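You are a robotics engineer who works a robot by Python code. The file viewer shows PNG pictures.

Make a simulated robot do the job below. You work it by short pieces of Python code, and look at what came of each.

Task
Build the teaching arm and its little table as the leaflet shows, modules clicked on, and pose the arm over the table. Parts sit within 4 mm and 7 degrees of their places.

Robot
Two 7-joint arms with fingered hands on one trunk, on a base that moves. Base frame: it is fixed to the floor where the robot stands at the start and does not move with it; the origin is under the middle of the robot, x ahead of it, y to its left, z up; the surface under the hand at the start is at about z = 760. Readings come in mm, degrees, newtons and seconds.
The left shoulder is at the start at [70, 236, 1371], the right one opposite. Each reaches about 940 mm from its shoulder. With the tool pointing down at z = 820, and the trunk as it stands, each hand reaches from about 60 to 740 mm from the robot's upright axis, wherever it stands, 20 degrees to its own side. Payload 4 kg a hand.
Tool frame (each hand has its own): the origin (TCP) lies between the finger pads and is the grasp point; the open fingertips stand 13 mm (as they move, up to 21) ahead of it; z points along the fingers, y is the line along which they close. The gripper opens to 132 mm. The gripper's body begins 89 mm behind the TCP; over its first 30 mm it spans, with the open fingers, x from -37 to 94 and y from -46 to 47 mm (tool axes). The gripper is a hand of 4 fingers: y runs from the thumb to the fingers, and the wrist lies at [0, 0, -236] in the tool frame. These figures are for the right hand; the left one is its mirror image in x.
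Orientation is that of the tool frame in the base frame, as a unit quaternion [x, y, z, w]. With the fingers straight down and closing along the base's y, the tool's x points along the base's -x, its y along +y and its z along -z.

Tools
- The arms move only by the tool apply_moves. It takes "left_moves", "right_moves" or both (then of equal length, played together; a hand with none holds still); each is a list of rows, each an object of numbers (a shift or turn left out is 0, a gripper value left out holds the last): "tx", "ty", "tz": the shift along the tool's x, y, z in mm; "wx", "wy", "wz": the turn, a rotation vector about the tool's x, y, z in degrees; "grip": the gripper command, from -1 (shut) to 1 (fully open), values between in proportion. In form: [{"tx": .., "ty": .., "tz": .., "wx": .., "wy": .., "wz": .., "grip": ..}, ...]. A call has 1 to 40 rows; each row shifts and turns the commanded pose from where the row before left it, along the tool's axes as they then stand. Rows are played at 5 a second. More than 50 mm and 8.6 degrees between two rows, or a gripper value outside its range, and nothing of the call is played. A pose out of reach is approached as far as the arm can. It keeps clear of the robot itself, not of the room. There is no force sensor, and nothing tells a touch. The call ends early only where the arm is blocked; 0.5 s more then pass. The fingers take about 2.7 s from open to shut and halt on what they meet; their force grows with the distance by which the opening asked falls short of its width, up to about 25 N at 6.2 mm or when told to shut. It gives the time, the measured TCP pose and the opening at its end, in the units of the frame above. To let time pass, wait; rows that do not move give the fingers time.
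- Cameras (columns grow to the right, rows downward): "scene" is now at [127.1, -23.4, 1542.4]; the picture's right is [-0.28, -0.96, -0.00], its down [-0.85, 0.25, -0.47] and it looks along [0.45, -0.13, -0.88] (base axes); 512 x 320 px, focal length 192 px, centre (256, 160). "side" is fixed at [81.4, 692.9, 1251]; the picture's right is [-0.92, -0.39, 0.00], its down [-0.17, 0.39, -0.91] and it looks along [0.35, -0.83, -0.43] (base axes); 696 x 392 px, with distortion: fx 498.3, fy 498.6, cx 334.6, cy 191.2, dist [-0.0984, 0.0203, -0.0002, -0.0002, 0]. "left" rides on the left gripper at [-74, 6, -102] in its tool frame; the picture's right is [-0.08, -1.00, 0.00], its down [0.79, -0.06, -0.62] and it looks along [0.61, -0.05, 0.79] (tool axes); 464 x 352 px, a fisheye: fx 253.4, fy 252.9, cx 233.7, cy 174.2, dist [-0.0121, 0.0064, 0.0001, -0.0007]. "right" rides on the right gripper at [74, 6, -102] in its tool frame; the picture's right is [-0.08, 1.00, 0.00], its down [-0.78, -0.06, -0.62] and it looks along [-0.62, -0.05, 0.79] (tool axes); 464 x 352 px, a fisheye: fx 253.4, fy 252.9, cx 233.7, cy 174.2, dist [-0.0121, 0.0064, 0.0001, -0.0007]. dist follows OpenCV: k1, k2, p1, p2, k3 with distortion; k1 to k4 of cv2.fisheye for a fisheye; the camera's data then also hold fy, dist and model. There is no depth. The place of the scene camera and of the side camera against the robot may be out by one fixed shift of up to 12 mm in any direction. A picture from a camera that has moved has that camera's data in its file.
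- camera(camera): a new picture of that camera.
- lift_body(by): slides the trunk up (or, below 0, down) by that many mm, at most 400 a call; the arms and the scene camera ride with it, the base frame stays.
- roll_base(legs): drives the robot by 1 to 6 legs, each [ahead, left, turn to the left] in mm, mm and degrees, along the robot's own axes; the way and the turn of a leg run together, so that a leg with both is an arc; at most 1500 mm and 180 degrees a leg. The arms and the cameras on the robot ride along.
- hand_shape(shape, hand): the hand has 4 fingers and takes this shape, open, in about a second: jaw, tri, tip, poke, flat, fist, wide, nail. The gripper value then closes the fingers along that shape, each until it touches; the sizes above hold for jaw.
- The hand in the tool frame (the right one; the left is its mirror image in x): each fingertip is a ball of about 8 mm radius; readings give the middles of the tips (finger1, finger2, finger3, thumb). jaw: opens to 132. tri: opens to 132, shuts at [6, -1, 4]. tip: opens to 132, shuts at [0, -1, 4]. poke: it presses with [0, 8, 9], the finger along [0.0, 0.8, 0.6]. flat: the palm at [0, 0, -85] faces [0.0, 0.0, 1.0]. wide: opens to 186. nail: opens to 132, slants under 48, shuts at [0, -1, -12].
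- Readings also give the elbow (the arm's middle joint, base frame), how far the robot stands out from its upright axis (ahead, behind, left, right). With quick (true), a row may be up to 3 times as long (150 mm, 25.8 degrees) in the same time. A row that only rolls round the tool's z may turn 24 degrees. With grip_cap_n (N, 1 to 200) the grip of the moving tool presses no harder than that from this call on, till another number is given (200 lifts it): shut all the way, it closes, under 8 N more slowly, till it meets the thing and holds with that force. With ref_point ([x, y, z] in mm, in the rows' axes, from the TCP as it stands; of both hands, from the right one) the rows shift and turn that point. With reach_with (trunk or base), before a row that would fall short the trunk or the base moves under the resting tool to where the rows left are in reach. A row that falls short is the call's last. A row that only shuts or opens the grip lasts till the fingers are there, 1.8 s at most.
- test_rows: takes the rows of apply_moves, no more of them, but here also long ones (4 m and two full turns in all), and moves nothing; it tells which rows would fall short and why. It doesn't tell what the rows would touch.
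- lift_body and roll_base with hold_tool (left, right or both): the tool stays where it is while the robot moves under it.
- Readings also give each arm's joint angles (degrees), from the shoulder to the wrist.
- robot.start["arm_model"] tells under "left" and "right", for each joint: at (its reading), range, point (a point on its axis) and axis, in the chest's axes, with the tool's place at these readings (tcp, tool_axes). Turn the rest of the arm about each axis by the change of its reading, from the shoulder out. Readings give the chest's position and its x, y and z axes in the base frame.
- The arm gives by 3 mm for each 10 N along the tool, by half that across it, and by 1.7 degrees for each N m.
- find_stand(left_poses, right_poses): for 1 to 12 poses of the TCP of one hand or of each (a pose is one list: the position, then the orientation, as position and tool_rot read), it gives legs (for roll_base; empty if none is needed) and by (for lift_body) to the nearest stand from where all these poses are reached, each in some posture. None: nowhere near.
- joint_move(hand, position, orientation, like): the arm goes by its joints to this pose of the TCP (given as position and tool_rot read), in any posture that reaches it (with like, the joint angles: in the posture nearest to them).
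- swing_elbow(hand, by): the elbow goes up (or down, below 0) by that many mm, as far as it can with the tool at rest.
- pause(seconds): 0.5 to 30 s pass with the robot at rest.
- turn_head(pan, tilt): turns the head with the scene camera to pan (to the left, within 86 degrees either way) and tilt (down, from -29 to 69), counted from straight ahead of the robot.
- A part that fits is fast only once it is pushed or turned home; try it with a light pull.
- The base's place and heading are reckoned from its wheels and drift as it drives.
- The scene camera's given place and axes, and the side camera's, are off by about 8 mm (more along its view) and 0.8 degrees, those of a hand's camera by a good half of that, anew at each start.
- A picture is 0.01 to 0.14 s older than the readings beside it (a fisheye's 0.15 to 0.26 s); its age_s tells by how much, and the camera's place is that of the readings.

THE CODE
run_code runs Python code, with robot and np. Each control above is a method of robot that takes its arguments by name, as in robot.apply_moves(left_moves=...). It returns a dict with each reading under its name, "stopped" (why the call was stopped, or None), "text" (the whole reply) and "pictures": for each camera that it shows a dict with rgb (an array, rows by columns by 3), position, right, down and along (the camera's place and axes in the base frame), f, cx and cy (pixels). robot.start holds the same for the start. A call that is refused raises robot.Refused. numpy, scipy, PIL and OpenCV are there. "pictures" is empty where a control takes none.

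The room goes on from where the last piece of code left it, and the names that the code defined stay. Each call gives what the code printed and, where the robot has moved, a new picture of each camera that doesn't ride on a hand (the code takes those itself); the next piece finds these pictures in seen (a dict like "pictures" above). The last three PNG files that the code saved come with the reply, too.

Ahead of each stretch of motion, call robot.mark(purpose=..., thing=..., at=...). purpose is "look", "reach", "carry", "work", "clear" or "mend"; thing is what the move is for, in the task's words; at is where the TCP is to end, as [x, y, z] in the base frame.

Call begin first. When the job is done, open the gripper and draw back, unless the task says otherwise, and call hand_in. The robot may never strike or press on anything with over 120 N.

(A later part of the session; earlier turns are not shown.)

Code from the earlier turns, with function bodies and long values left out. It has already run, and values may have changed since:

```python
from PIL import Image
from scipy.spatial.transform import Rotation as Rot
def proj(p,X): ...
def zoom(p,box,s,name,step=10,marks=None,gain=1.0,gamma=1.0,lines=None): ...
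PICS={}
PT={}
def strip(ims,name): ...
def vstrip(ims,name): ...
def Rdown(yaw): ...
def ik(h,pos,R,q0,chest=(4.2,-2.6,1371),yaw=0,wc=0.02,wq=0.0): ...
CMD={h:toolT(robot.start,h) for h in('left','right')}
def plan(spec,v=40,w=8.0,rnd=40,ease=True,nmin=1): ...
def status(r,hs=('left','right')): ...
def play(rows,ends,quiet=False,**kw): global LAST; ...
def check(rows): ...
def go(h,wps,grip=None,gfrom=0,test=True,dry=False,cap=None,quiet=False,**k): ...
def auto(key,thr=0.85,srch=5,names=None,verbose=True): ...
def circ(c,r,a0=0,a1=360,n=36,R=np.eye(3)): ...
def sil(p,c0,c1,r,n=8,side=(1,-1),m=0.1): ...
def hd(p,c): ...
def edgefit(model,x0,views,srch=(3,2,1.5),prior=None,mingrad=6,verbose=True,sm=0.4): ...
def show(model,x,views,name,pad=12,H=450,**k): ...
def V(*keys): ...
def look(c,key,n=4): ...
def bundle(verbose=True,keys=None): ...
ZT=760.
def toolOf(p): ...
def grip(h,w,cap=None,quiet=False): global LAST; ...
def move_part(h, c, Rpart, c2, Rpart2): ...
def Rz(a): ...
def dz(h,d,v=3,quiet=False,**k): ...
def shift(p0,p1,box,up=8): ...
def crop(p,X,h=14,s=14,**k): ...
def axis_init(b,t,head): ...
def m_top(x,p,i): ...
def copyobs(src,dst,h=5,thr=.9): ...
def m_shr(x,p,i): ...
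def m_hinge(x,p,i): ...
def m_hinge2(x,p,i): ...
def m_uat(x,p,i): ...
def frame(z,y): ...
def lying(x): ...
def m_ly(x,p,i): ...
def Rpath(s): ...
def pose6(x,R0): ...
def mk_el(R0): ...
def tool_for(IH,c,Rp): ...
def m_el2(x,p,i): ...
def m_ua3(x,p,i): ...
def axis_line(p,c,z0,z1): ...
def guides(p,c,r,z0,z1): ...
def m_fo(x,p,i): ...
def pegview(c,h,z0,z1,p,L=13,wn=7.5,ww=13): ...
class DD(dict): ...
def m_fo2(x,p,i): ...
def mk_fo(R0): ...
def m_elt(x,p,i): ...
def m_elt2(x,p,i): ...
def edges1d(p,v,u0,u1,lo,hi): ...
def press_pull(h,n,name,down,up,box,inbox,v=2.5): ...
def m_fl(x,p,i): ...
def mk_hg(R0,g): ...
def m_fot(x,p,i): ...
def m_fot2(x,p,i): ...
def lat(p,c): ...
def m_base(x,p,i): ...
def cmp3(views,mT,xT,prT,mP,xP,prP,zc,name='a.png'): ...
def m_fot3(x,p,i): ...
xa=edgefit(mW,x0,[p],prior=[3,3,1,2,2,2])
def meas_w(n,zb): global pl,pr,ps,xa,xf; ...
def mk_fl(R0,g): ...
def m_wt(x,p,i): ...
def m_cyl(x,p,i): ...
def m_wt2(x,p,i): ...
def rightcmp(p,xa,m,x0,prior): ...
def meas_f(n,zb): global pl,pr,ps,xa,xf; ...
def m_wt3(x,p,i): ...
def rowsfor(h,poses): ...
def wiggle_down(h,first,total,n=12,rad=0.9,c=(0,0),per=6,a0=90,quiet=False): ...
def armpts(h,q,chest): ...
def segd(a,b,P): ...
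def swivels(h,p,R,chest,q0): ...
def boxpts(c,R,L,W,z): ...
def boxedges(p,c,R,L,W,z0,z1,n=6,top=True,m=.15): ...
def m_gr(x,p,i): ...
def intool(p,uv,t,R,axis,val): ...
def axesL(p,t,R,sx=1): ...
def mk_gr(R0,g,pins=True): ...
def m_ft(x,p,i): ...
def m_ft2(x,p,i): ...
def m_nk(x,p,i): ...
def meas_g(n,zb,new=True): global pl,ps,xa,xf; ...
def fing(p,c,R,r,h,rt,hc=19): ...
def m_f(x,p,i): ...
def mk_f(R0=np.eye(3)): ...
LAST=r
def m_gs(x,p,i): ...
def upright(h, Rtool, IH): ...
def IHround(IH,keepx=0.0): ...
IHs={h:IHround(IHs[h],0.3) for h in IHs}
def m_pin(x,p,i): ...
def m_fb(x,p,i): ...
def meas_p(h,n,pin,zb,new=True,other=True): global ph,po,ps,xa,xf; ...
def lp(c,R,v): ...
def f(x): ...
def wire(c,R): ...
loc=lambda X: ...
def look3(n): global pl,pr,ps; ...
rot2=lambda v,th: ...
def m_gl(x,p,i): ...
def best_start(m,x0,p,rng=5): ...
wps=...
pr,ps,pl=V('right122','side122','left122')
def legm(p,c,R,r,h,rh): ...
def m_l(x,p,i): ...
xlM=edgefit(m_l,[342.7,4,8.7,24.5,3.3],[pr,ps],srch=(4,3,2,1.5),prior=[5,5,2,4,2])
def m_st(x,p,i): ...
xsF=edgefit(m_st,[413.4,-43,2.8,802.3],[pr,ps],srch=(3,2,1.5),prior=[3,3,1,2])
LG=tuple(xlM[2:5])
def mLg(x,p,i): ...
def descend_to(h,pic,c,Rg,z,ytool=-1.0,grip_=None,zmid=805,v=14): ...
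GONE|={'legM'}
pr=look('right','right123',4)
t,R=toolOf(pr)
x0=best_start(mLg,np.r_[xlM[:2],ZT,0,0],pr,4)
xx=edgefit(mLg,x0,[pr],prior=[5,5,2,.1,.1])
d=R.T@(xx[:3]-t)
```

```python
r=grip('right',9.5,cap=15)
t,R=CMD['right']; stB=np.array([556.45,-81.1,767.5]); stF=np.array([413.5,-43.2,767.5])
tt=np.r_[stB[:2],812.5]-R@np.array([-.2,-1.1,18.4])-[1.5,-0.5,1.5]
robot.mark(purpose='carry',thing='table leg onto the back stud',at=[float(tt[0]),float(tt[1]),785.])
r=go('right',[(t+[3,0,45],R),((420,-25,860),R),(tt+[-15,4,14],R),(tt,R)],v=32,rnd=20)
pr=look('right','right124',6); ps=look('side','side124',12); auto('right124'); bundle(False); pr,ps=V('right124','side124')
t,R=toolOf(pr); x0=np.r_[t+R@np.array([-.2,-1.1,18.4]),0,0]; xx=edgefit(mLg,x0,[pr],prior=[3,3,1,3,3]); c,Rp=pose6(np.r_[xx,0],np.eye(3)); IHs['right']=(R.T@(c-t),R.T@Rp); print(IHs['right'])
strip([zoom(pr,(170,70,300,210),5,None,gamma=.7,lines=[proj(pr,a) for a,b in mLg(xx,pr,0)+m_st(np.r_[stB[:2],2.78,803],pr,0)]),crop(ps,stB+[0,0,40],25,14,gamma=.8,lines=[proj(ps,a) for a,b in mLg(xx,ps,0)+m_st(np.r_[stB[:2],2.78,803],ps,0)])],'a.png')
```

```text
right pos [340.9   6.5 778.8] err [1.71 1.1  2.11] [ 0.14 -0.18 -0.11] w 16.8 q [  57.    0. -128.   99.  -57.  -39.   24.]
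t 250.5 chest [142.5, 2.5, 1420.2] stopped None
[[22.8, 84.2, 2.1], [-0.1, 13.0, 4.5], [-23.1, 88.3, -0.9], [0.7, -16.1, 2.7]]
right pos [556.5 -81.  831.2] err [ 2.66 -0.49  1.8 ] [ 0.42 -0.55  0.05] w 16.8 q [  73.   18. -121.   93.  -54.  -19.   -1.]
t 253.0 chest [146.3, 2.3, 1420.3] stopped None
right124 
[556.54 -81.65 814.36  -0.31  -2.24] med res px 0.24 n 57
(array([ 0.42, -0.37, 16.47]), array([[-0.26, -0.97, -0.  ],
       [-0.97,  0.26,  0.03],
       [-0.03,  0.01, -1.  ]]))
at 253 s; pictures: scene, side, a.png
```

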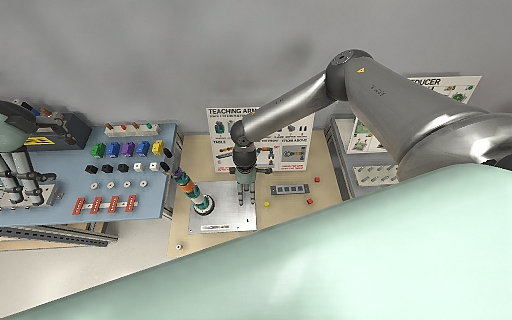

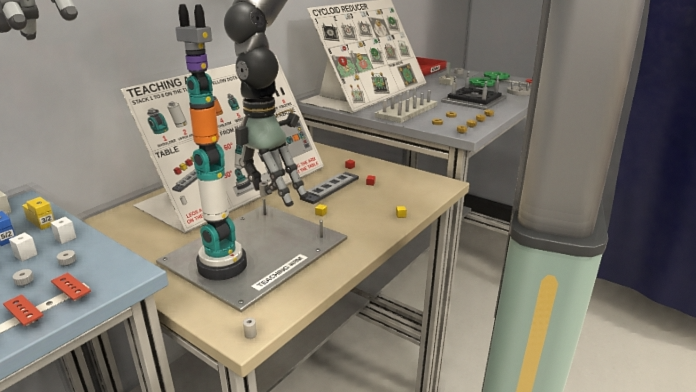

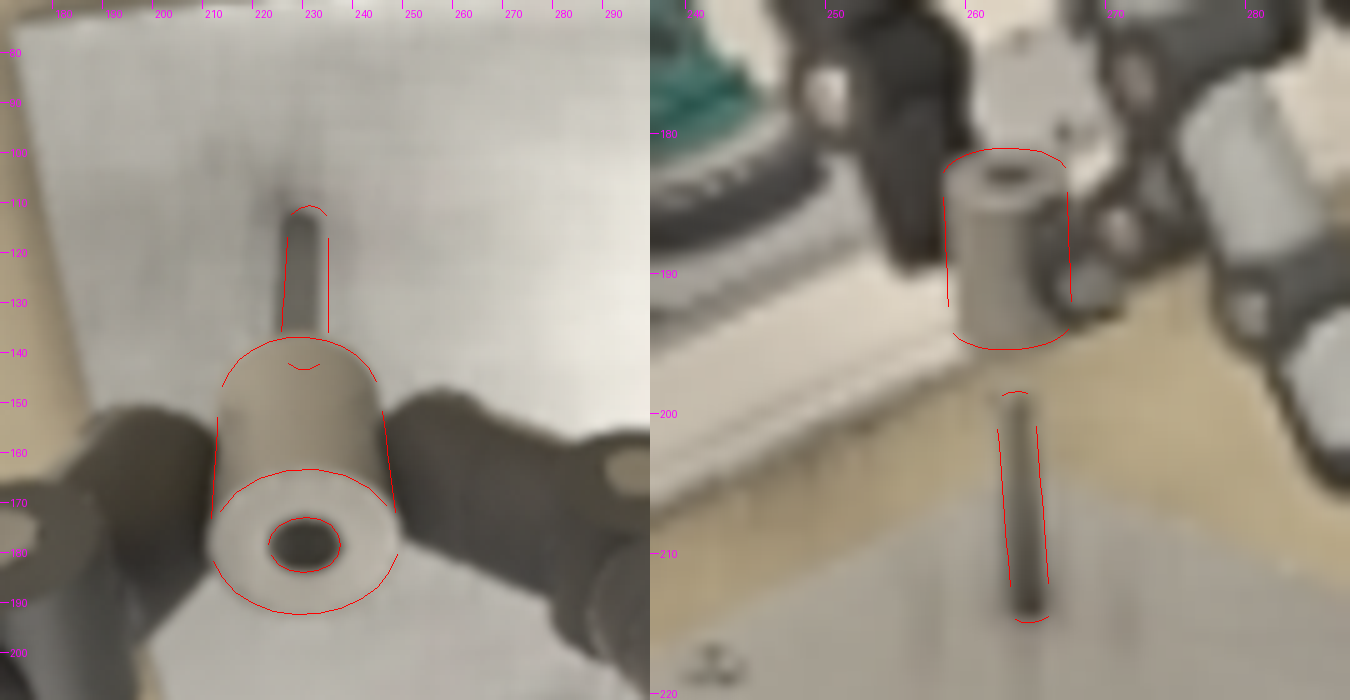

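```python
def m_st2(x,p,i):
    cx,cy,z0,r=x; a=hd(p,(cx,cy,0)); near=np.linalg.norm(p['position']-x[:3])<260
    return sil(p,(cx,cy,z0+1.5),(cx,cy,z0+(STH if near else 31)),r,12)+[circ((cx,cy,z0),r,a-60,a+60,6)]
def m_lb(x,p,i):
    cx,cy,z,r=x; a=hd(p,(cx,cy,0)); return [circ((cx,cy,z+.2),r,a-70,a+50,10)]+sil(p,(cx,cy,z+1),(cx,cy,z+22),r,8)+[circ((cx,cy,z+23.6),r,a+100,a+260,10),circ((cx,cy,z+23.6),3.35,0,360,10)]
def meas_l(h,n,st,new=True,sth=24):
    global ph,ps,xa,STH
    STH=sth
    if new: look(h,h+'%d'%n,6); look('side','side%d'%n,12); auto(h+'%d'%n,verbose=False); bundle(False)
    ph,ps=V(h+'%d'%n,'side%d'%n); I=IHs[h]; t,R=toolOf(ph); c=t+R@I[0]; z=R@I[1][:,2]
    xa=edgefit(mLg,np.r_[c,np.degrees([-z[1],z[0]])],[ph],prior=[2,2,.7,2,2],srch=(3,2,1.5),mingrad=4)
    xs=edgefit(m_st2,np.r_[st,2.78],[ps],prior=[2,2,.1,.3],srch=(1.5,1,1),verbose=False); xn=edgefit(m_lb,np.r_[st[:2],xa[2],8.7],[ps],prior=[1,1,3,.3],srch=(2,1.5,1),verbose=False,mingrad=3)
    xf=edgefit(m_st2,np.r_[xa[:2],767.5,2.78],[ph],prior=[3,3,.2,.2],srch=(4,2,1.5),verbose=False,mingrad=4)
    l1,l2=lat(ph,xf),lat(ps,xs); e1=l1@(xf[:2]-xa[:2]); e2=l2@(xs[:2]-xn[:2])
    print('bottom z side %.1f'%xn[2],'hand diff',xf[:2]-xa[:2],'lat %.2f'%e1,l1,'side %.2f'%e2,'-> solve',np.linalg.solve([l1,l2],[e1,e2]))
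    u=proj(ph,xa[:3])[0]
    strip([zoom(ph,(u[0]-35,u[1]-50,u[0]+35,u[1]+50),6,None,gamma=.7,lines=[proj(ph,a) for a,b in mLg(xa,ph,0)+m_st2(xf,ph,0)]),crop(ps,st+[0,0,38],22,14,gamma=.8,lines=[proj(ps,a) for a,b in m_lb(xn,ps,0)+m_st2(xs,ps,0)])],'a.png')
meas_l('right',124,stB,False)
```

```text
[556.55 -81.75 814.4   -0.45  -2.29] med res px 0.21 n 59
bottom z side 814.2 hand diff [1.2  1.02] lat -0.72 [-0.92  0.39] side 1.36 -> solve [1.11 0.79]
at 253 s; pictures: a.png
```

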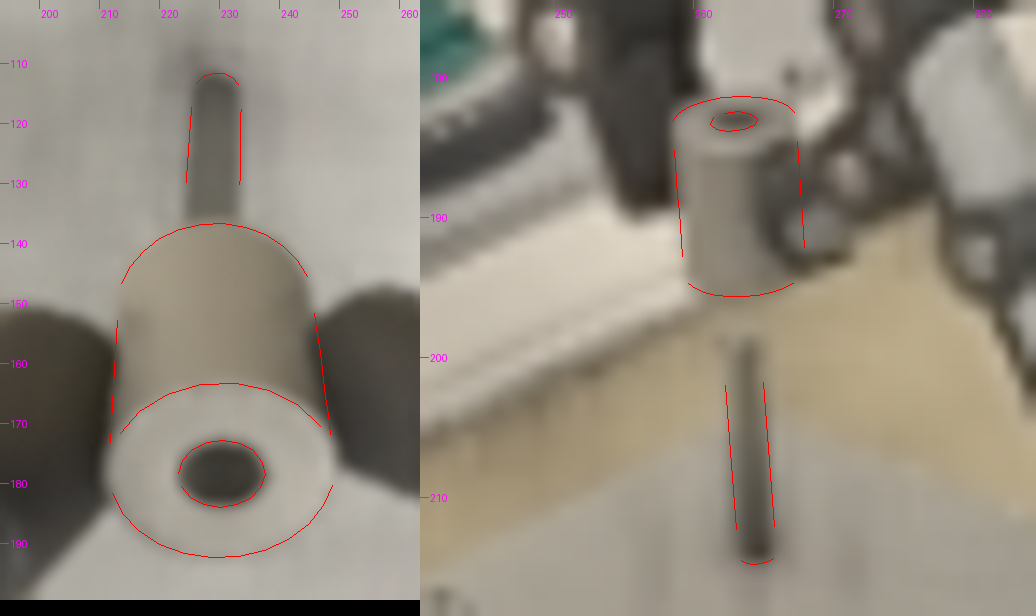

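```python
t,R=CMD['right']; c=t+R@IHs['right'][0]; Rp=Rot.from_rotvec(np.radians([-0.35,-1.9,0])).as_matrix()
w=move_part('right',c,Rp,c+[1.0,0.85,-7.7],np.eye(3))
r=go('right',[w],v=4,ease=False,test=False)
meas_l('right',125,stB,sth=20)
```

```text
right pos [556.9 -80.5 823. ] err [ 1.52 -0.74  1.3 ] [ 0.48 -0.54  0.04] w 16.8 q [  72.   18. -120.   90.  -54.  -16.   -3.]
t 253.8 chest [146.3, 2.5, 1420.3] stopped None
[556.76 -81.41 806.43  -0.1   -0.49] med res px 0.20 n 59
bottom z side 806.6 hand diff [-0.69 -0.18] lat 0.59 [-0.95  0.32] side -0.72 -> solve [-0.7  -0.22]
at 254 s; pictures: scene, side, a.png
```

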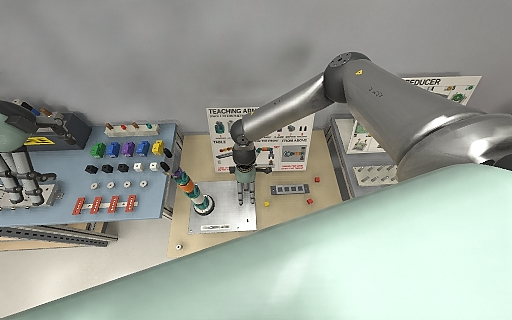

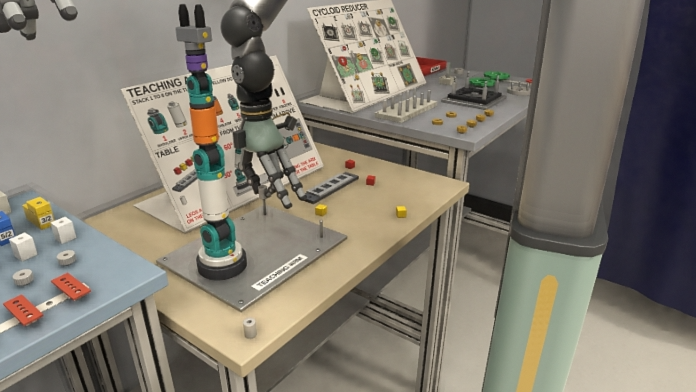

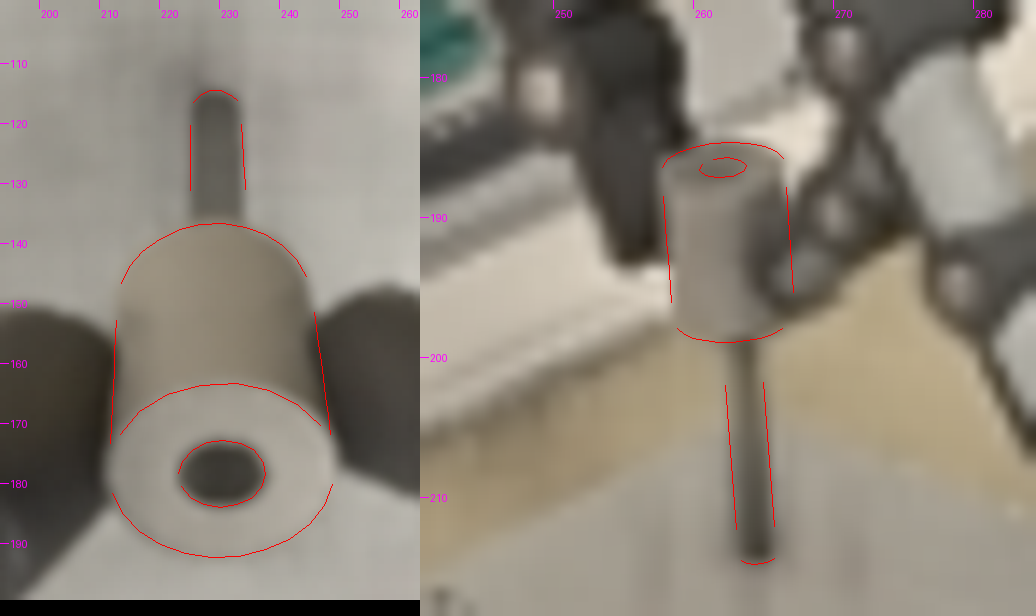

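```python
t,R=CMD['right']; p0=ph
r=go('right',[(t+[-0.6,-0.2,-0.8],R),(t+[-0.6,-0.2,-8],R)],v=2,rnd=0.3,ease=False,test=False)
meas_l('right',126,stB,sth=14); print('in hand',shift(p0,ph,(208,155,252,195)))
```

```text
right pos [556.8 -80.3 816.4] err [ 2.02 -0.34  2.7 ] [ 0.48 -0.54  0.04] w 16.8 q [  72.   17. -121.   89.  -53.  -16.   -4.]
t 255.1 chest [146.3, 2.5, 1420.3] stopped None
[556.75 -81.65 799.69  -0.21  -0.58] med res px 0.20 n 57
bottom z side 799.1 hand diff [ 0.2  -0.31] lat -0.29 [-0.94  0.33] side 0.33 -> solve [0.34 0.08]
in hand (array([0., 0.]), 0.997)
at 255 s; pictures: scene, side, a.png
```

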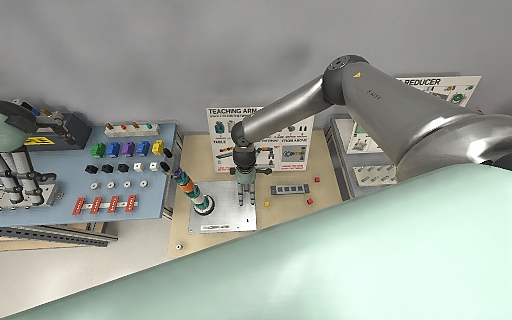

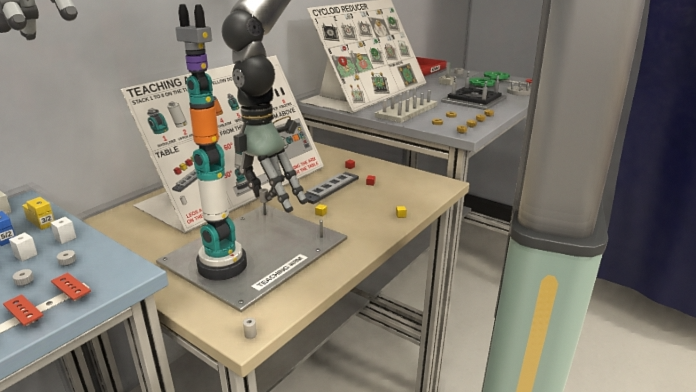

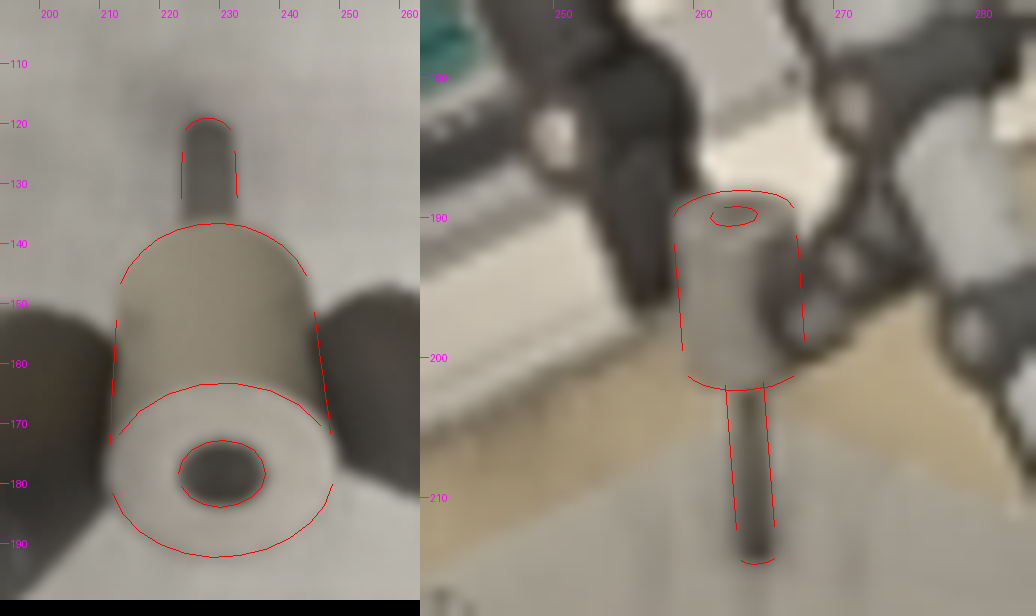

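```python
t,R=CMD['right']; p0=ph
r=go('right',[(t+[0.3,0,-26],R)],v=6,test=False,quiet=True)
r=dz('right',-7.6,v=2.6)
pr=look('right','right127',4); ps=look('side','side127',10); print('in hand',shift(p0,pr,(208,135,252,165)))
xn=edgefit(m_lb,np.r_[stB[:2],767.8,8.7],[ps],prior=[1,1,3,.3],srch=(2,1.5,1),mingrad=3)
strip([zoom(pr,(170,100,300,220),5,None,gamma=.7),crop(ps,stB+[0,0,18],20,15,gamma=.8,lines=[proj(ps,a) for a,b in m_lb(xn,ps,0)])],'a.png')
```

```text
right pos [557.6 -80.6 783.5] err [ 2.52 -0.64  3.4 ] [ 0.41 -0.45 -0.21] w 16.7 q [  68.   15. -123.   83.  -49.  -15.   -7.]
t 257.5 chest [145.0, 3.1, 1421.4] stopped None
in hand (array([ 0.88, -0.12]), 0.665)
[557.06 -80.95 767.44   8.74] med res px 0.14 n 34
at 258 s; pictures: scene, side, a.png
```

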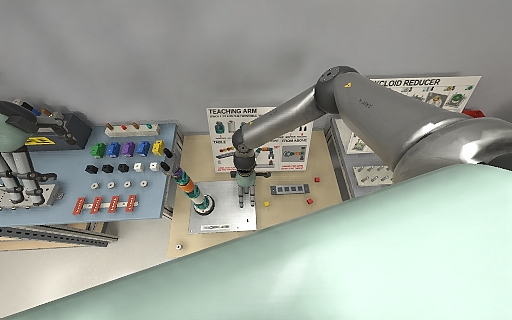

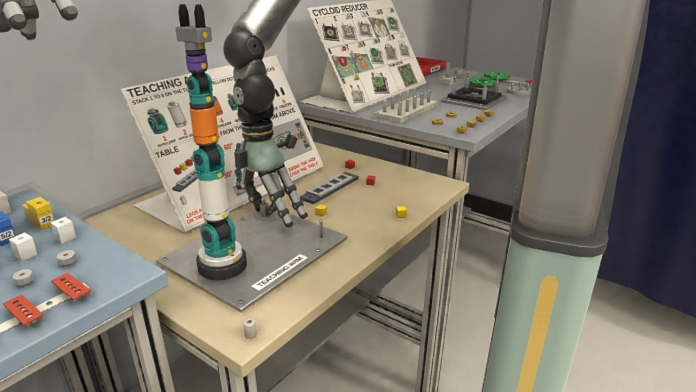

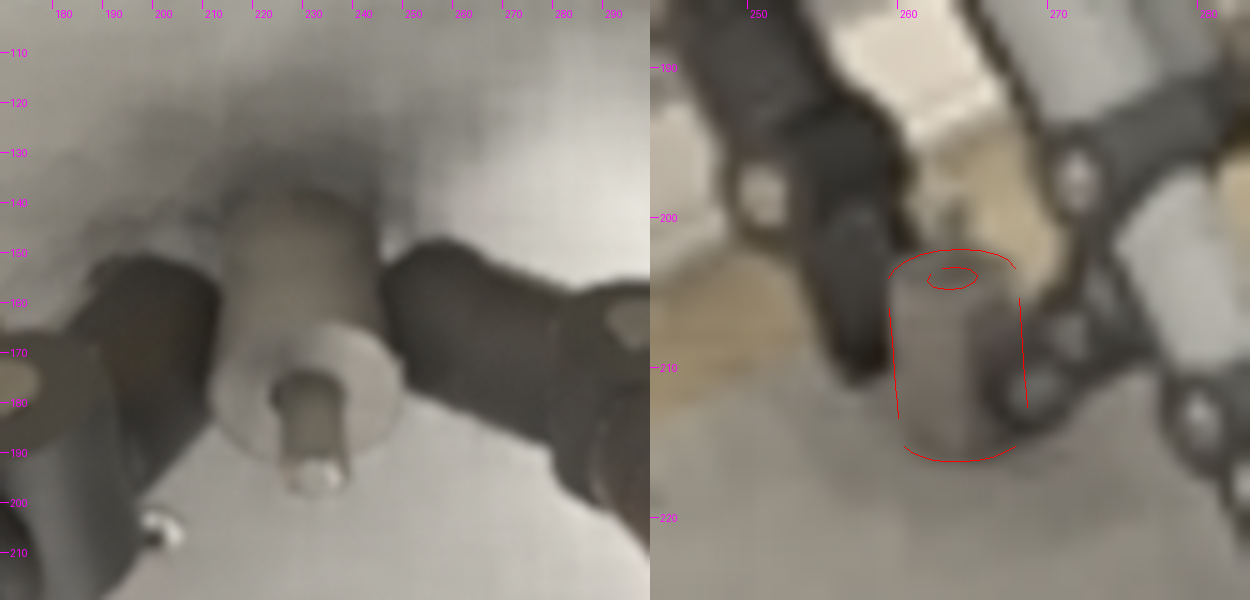

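```python
t,R=CMD['right']
robot.mark(purpose='clear',thing='table leg',at=[float(t[0]),float(t[1]),835.])
grip('right',34,quiet=True)
p1=look('right','right128',4); print('leg after release',shift(pr,p1,(214,160,246,196)))
topC=(PT['hL']+PT['hR'])/2
wR=[((t[0],t[1],835),R),((515,-200,860),Rdown(75)),((topC[0],topC[1],835),Rdown(75))]
wL=[((480,295,1110),Rdown(73)),((408,238,920),Rdown(75)),((402.2,231.8,828),Rdown(75))]
rows,ends=plan({'left':dict(wps=wL,grip=38),'right':dict(wps=wR,grip=62,gfrom=.3)},v=38,w=8,rnd=20)
print(len(rows['left']),check(rows))
robot.mark(purpose='reach',thing='second table leg (left hand), table top (right hand)',at=[402.2,231.8,778.])
r=play(rows,ends)
pl=look('left','left129',6); pr=look('right','right129',8); ps=look('side','side129',8); auto('left129'); auto('right129'); bundle(False); pl,pr,ps=V('left129','right129','side129')
Image.fromarray(np.asarray(pr['rgb'],np.uint8)).resize((928,704),Image.BICUBIC).save('b.png')
x0=best_start(mLg,np.r_[402.2,231.8,ZT,0,0],pl,4); xlL=edgefit(mLg,x0,[pl],prior=[5,5,1,.1,.1]); show(mLg,xlL,[pl],'a.png',gamma=.7)
```

```text
leg after release (array([0.38, 2.5 ]), 0.95)
13 every row is in reach
left pos [402.  231.2 829.1] err [-0.2 -0.6  1.1] [-0.14  0.18  0.05] w 37.5 q [  65.   48. -125.  119.  -46.  -39.  -45.]
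right pos [ 489.5 -261.9  836.5] err [ 2.01 -0.72  1.5 ] [ 0.37 -0.29 -0.27] w 61.5 q [  71.   50. -123.  110.  -47.  -27.  -22.]
t 263.0 chest [143.9, 1.5, 1422.0] stopped None
left129 k3(0.88 -0.7,-0.2) k4(0.86 -0.8,-1.9) legL(0.94 0.4,2.0)
right129 k1(0.96 0.9,1.0) k2(0.92 0.6,0.8) k3(0.96 0.8,1.2) k4(0.96 0.4,0.9) hL(0.96 0.9,1.0) Lsw(0.89 -0.9,0.4) L90(0.91 -0.5,0.1) Llg(0.96 0.7,1.0)
[401.98 231.81 760.05   0.    -0.  ] med res px 0.30 n 60
at 263 s; pictures: scene, side, b.png, a.png
```

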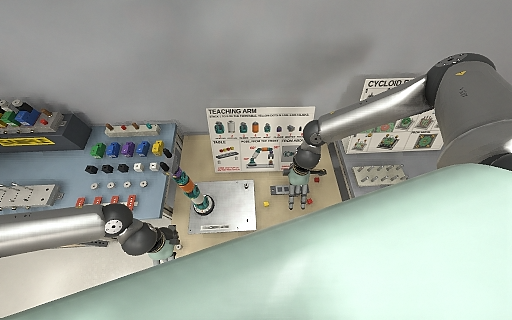

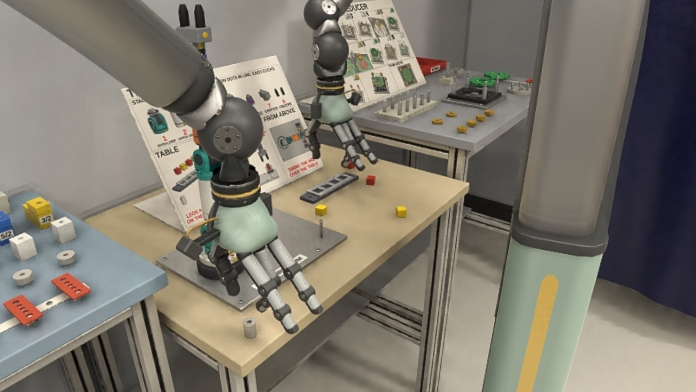

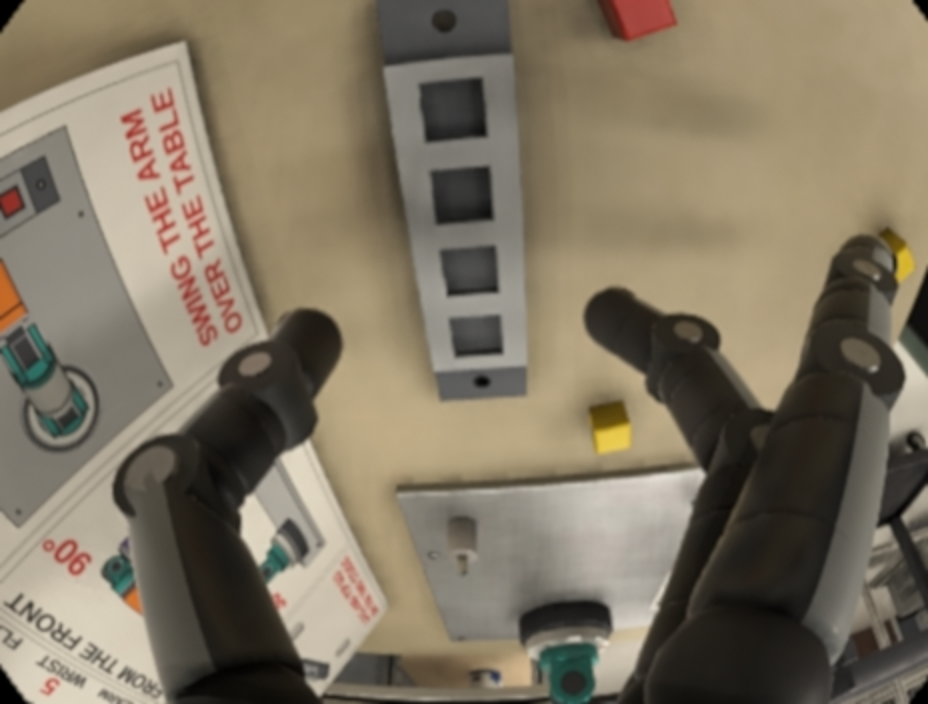

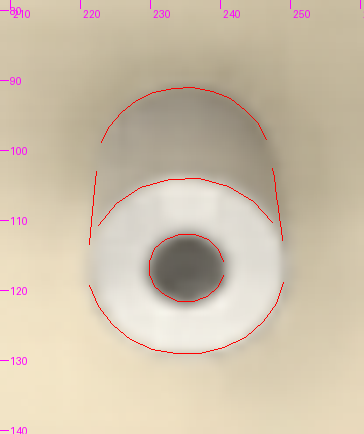

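```python
a,b=PICS['right127'],PICS['right128']
print('stud tip',shift(a,b,(224,188,241,202)),'leg near rim',shift(a,b,(218,158,244,170)),'screw',shift(a,b,(195,199,209,212)))
strip([zoom(p,(190,125,270,215),6,None,gamma=.7) for p in (a,b)],'c.png')
r=descend_to('left',pl,xlL,Rdown(75),777,ytool=-1.2,grip_=32)
GONE|={'legL'}
pl=look('left','left130',4); t,R=toolOf(pl)
x0=best_start(mLg,np.r_[xlL[:2],ZT,0,0],pl,4); xx=edgefit(mLg,x0,[pl],prior=[5,5,2,.1,.1]); d=R.T@(xx[:3]-t); print('in tool',d)
zoom(pl,(160,100,310,220),5,'a.png',gamma=.7,lines=[proj(pl,a) for a,b in mLg(xx,pl,0)])
```

```text
stud tip (array([0.25, 4.  ]), 0.946) leg near rim (array([-0.88,  1.5 ]), 0.986) screw (array([0. , 3.5]), 0.73)
left pos [401.5 233.1 776.3] err [ 0.39 -1.34  0.12] [-0.14  0.18  0.05] w 32.4 q [  57.   46. -123.  110.  -38.  -38.  -53.]
t 264.3 chest [142.9, 1.6, 1421.4] stopped None
[403.09 233.88 758.78  -0.    -0.  ] med res px 0.16 n 60
in tool [-0.96 -1.61 17.5 ]
at 264 s; pictures: scene, side, c.png, a.png
```

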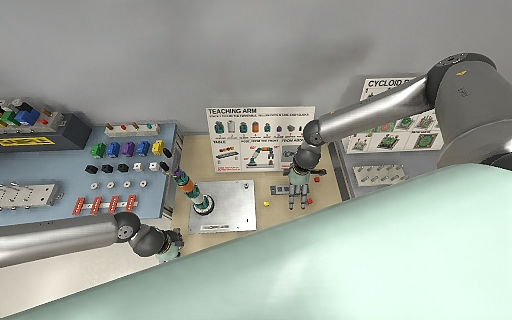

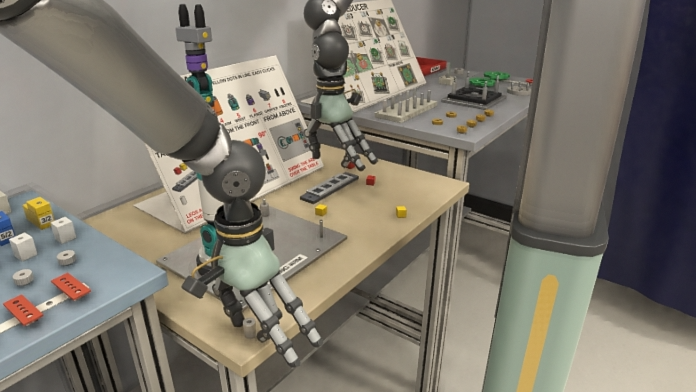

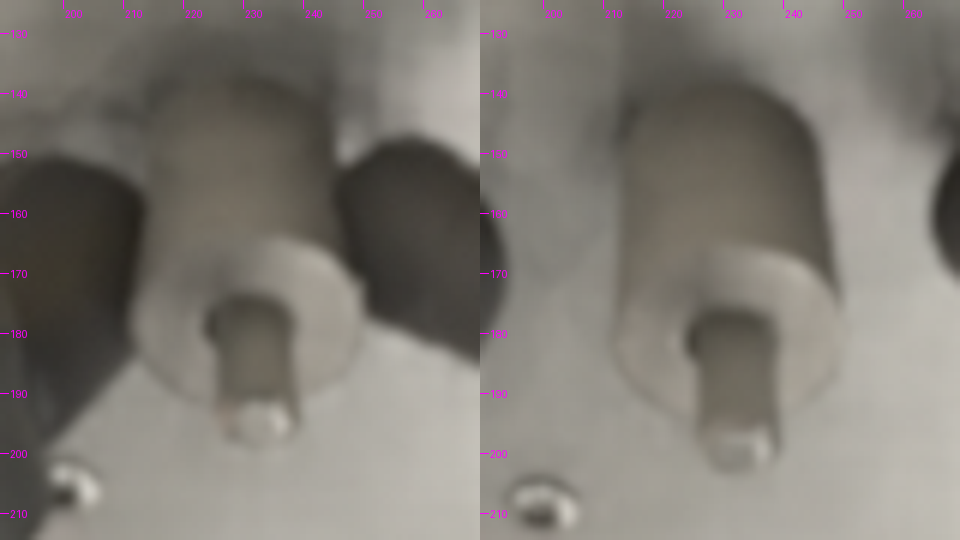

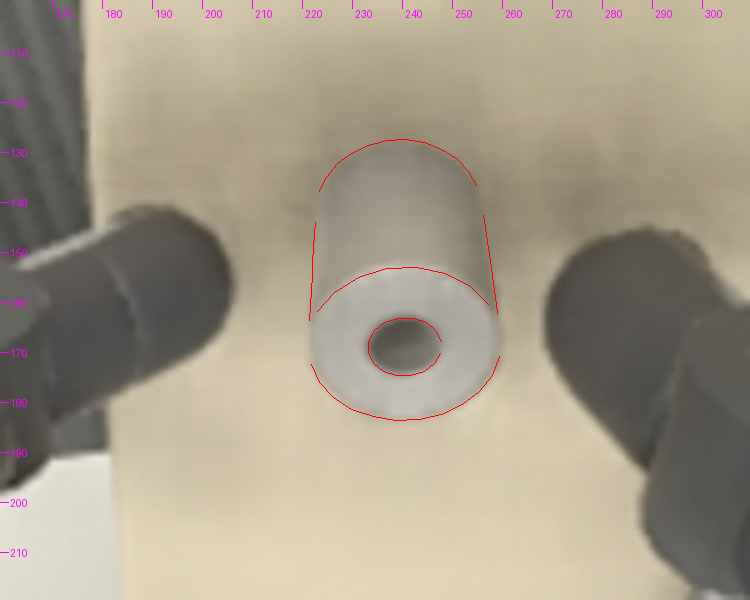

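```python
STK=np.array([[533,108.5,z] for z in np.arange(800,1192,3.)]+[[510,115,z] for z in (1145,1160)]+[[517,113,1190]])
chest=tuple(LAST['chest position']); q=np.array(LAST['left_joint angles'])
for p in [(385,110,860),(413,-43,830),(413,-43,784)]:
    q,ep,er=ik('left',p,Rdown(75),q,chest,wq=0.05); S_,E_,W_,T_=armpts('left',q,chest); print(np.round(q),E_,round(segd(E_,W_,STK)),round(segd(S_,E_,STK)))
r=grip('left',9.5,cap=15)
t,R=CMD['left']; tt=np.r_[stF[:2],811.5]-R@np.array([-.7,-1.4,17.5])-[0.3,-0.5,0]
robot.mark(purpose='carry',thing='second table leg onto the front stud',at=[float(tt[0]),float(tt[1]),785.])
r=go('left',[(t+[-2,-3,50],R),((380,110,865),R),(tt+[-6,18,14],R),(tt,R)],v=32,rnd=20); print(r['left_elbow'])
look('left','left131',6); look('side','side131',12); auto('left131'); bundle(False); pl=V('left131')[0]
t,R=toolOf(pl); x0=np.r_[t+R@np.array([-.7,-1.4,17.5]),0,0]; xx=edgefit(mLg,x0,[pl],prior=[3,3,1,3,3]); c,Rp=pose6(np.r_[xx,0],np.eye(3)); IHs['left']=(R.T@(c-t),R.T@Rp); print(IHs['left'])
meas_l('left',131,stF,False,sth=22)
```

```text
[  63.   26. -118.  120.  -66.  -40.  -13.] [ 492.44  364.06 1263.02] 114 260
[  60.    0. -114.   95.  -69.  -32.  -11.] [ 501.87  212.56 1235.47] 43 110
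[  55.    0. -115.   87.  -63.  -34.  -19.] [ 484.56  211.14 1210.82] 51 105
left pos [401.8 233.2 776.8] err [ 0.69 -1.24  0.62] [-0.14  0.18  0.05] w 17.0 q [  57.   46. -123.  110.  -38.  -38.  -53.]
t 265.8 chest [143.0, 1.5, 1421.4] stopped None
[[-22.4, 93.1, -3.4], [-0.5, 13.1, 4.2], [22.8, 94.2, -5.1], [-0.6, -16.3, 2.0]]
left pos [414.2 -45.2 831. ] err [ 2.53 -2.19  2.  ] [0.02 0.16 0.05] w 16.5 q [  60.    0. -114.   96.  -69.  -32.   -9.]
t 268.7 chest [143.7, -0.6, 1420.3] stopped None
[505.0, 207.9, 1237.2]
left131 k4(0.89 1.1,-0.0) Ltt(0.98 -2.0,0.6) Lcu(0.98 -1.3,0.8)
[414.39 -46.02 812.93   0.25  -2.74] med res px 0.26 n 26
(array([-0.14, -1.79, 17.37]), array([[-0.26, -0.97,  0.02],
       [-0.96,  0.26,  0.05],
       [-0.05, -0.  , -1.  ]]))
[414.42 -46.19 815.98   0.18  -1.06] med res px 0.24 n 61
bottom z side 815.4 hand diff [1.17 1.87] lat 0.92 [ 0.99 -0.13] side 1.57 -> solve [1.1  1.35]
at 269 s; pictures: scene, side, a.png
```

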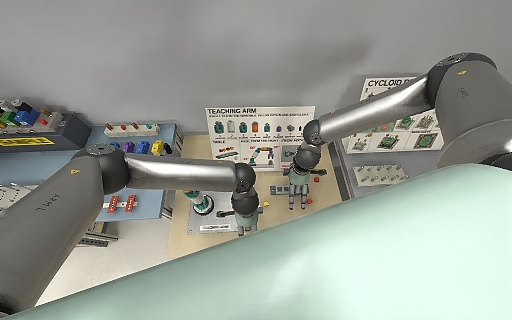

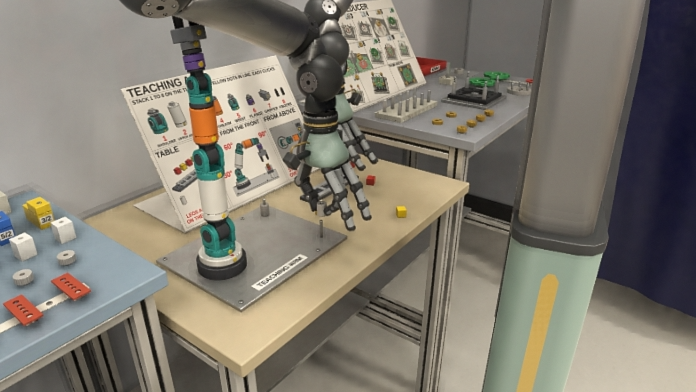

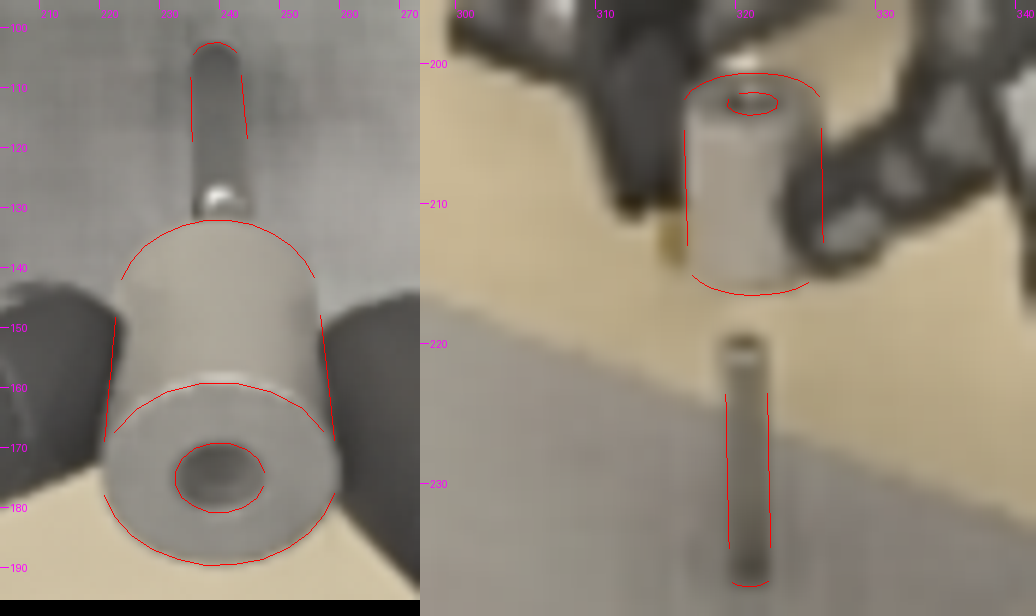

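```python
a,b=V('side122','side131')
strip([zoom(p,(150,0,260,130),6,None,gamma=.7) for p in (a,b)],'a.png')
for nm,bx in dict(shoulder=(200,222,238,258),upper=(198,175,230,220),elbow=(192,145,226,178),fore=(188,106,220,146),wrist=(186,78,215,104),flange=(186,54,208,70)).items(): print(nm,shift(a,b,bx))
psc=look('scene','scene131',3); zoom(psc,(90,130,270,230),6,'b.png')
```

```text
shoulder (array([0., 0.]), 0.992)
upper (array([0., 0.]), 0.98)
elbow (array([-0.12,  0.  ]), 0.986)
fore (array([-0.25,  0.  ]), 0.985)
wrist (array([-0.38,  0.  ]), 0.979)
flange (array([-2.62, -1.5 ]), 0.889)
at 269 s; pictures: a.png, b.png
```

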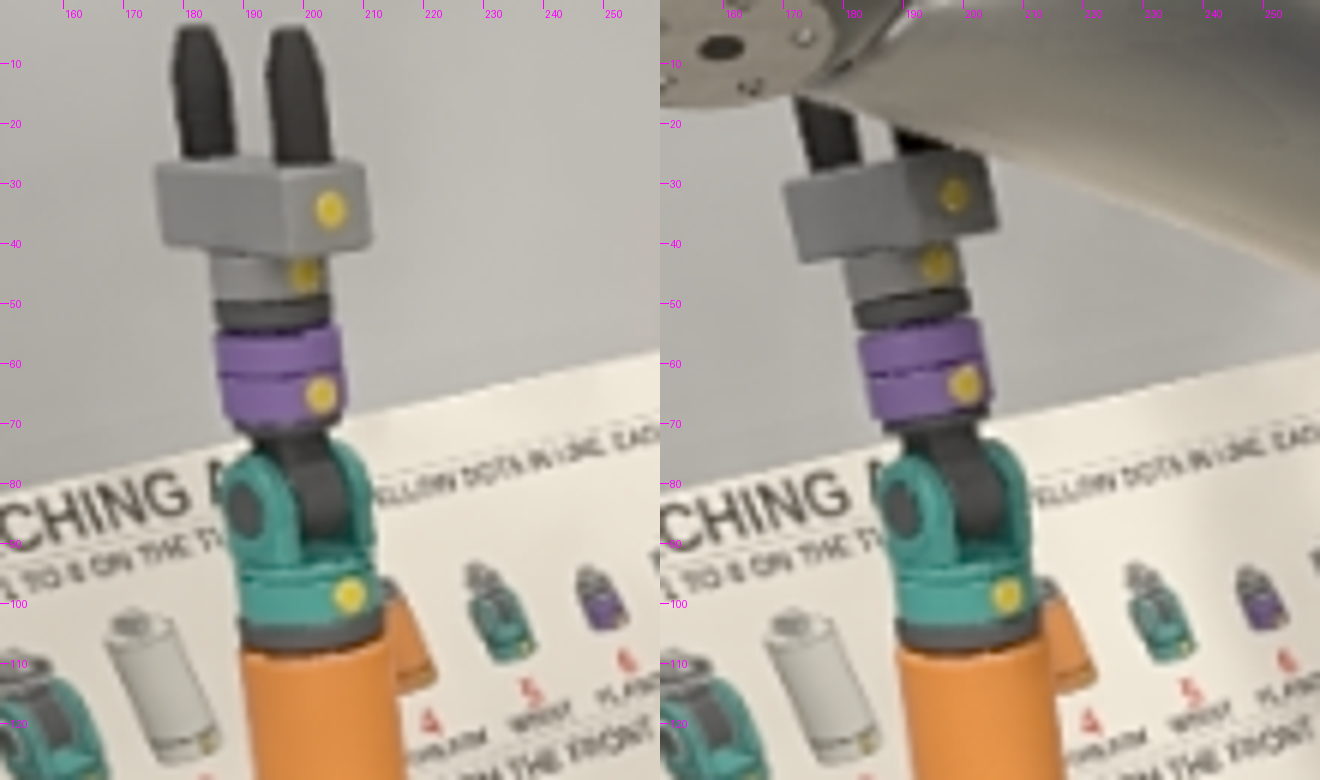

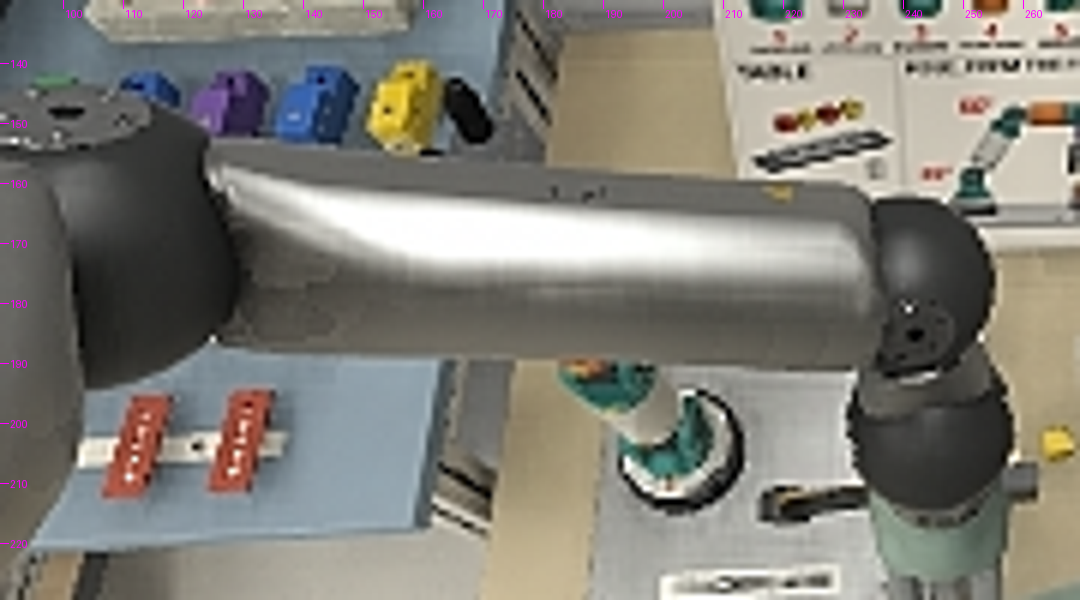

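```python
t,R=CMD['left']
robot.mark(purpose='mend',thing='take the left forearm away from the teaching arm',at=[float(v) for v in t])
r=robot.swing_elbow(hand='left',by=-60); LAST=r; status(r,['left']); print(r['left_elbow'])
S_,E_,W_,T_=armpts('left',np.array(r['left_joint angles']),tuple(r['chest position'])); print('clear',segd(E_,W_,STK),segd(S_,E_,STK))
meas_l('left',132,stF,sth=22)
zoom(ps,(130,0,300,130),5,'b.png',gamma=.7)
```

```text
left pos [414.2 -45.4 831.2] err [ 2.53 -2.39  2.2 ] [-0.14  0.18  0.05] w 16.5 q [ 46.   5. -96.  93. -81. -44. -18.]
t 269.8 chest [143.8, -0.6, 1420.4] stopped None
[457.4, 237.0, 1176.0]
clear 72.12567150446287 133.03220632121773
[414.07 -46.72 815.51   0.03  -0.94] med res px 0.21 n 58
bottom z side 815.5 hand diff [0.69 2.14] lat 0.39 [ 0.99 -0.14] side 1.69 -> solve [0.73 2.46]
at 270 s; pictures: scene, side, a.png, b.png
```

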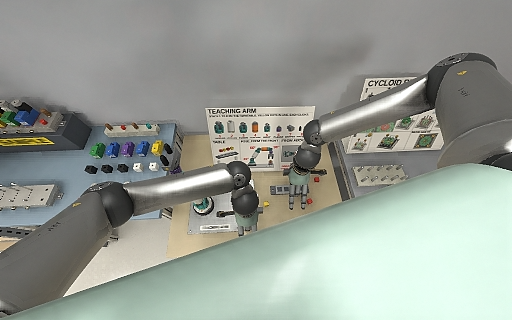

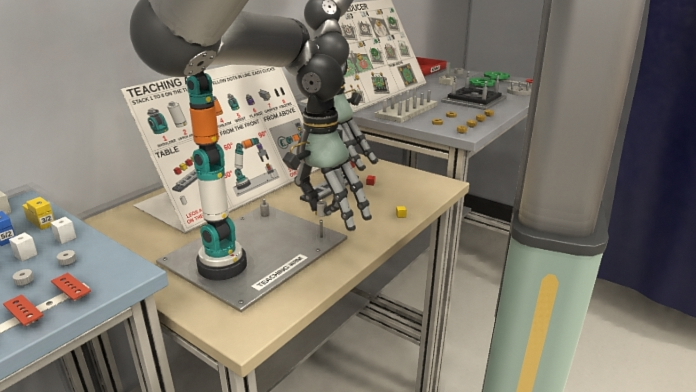

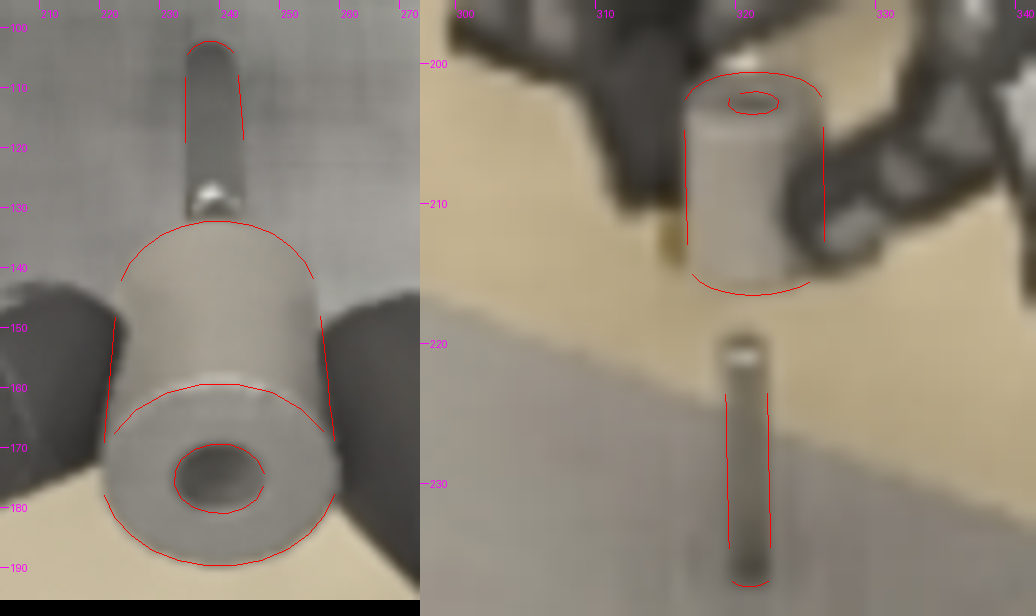

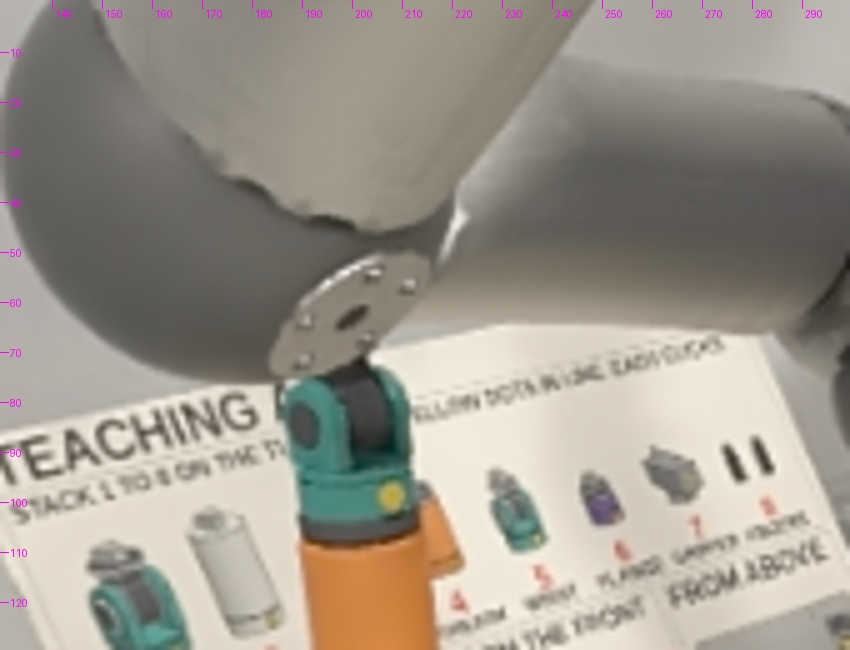

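```python
t,R=CMD['left']; c=t+R@IHs['left'][0]; Rp=Rot.from_rotvec(np.radians([0,-0.9,0])).as_matrix()
w=move_part('left',c,Rp,c+[0.6,2.2,-9.0],np.eye(3))
robot.mark(purpose='carry',thing='second table leg onto the front stud',at=[float(w[0][0]),float(w[0][1]),782.])
r=go('left',[w],v=4,ease=False,test=False); print(r['left_elbow'])
meas_l('left',133,stF,sth=18)
```

```text
left pos [413.5 -42.1 822.3] err [ 0.96 -1.29  2.27] [-0.31 -0.12  0.05] w 16.5 q [  49.    5. -102.   93.  -76.  -40.  -18.]
t 271.6 chest [143.9, 0.2, 1420.7] stopped None
[471.4, 235.9, 1190.4]
[414.05 -42.9  807.21  -0.47   0.15] med res px 0.22 n 59
bottom z side 805.0 hand diff [-0.09 -1.26] lat 0.11 [ 0.99 -0.16] side -0.15 -> solve [ 0.04 -0.45]
at 272 s; pictures: scene, side, a.png
```

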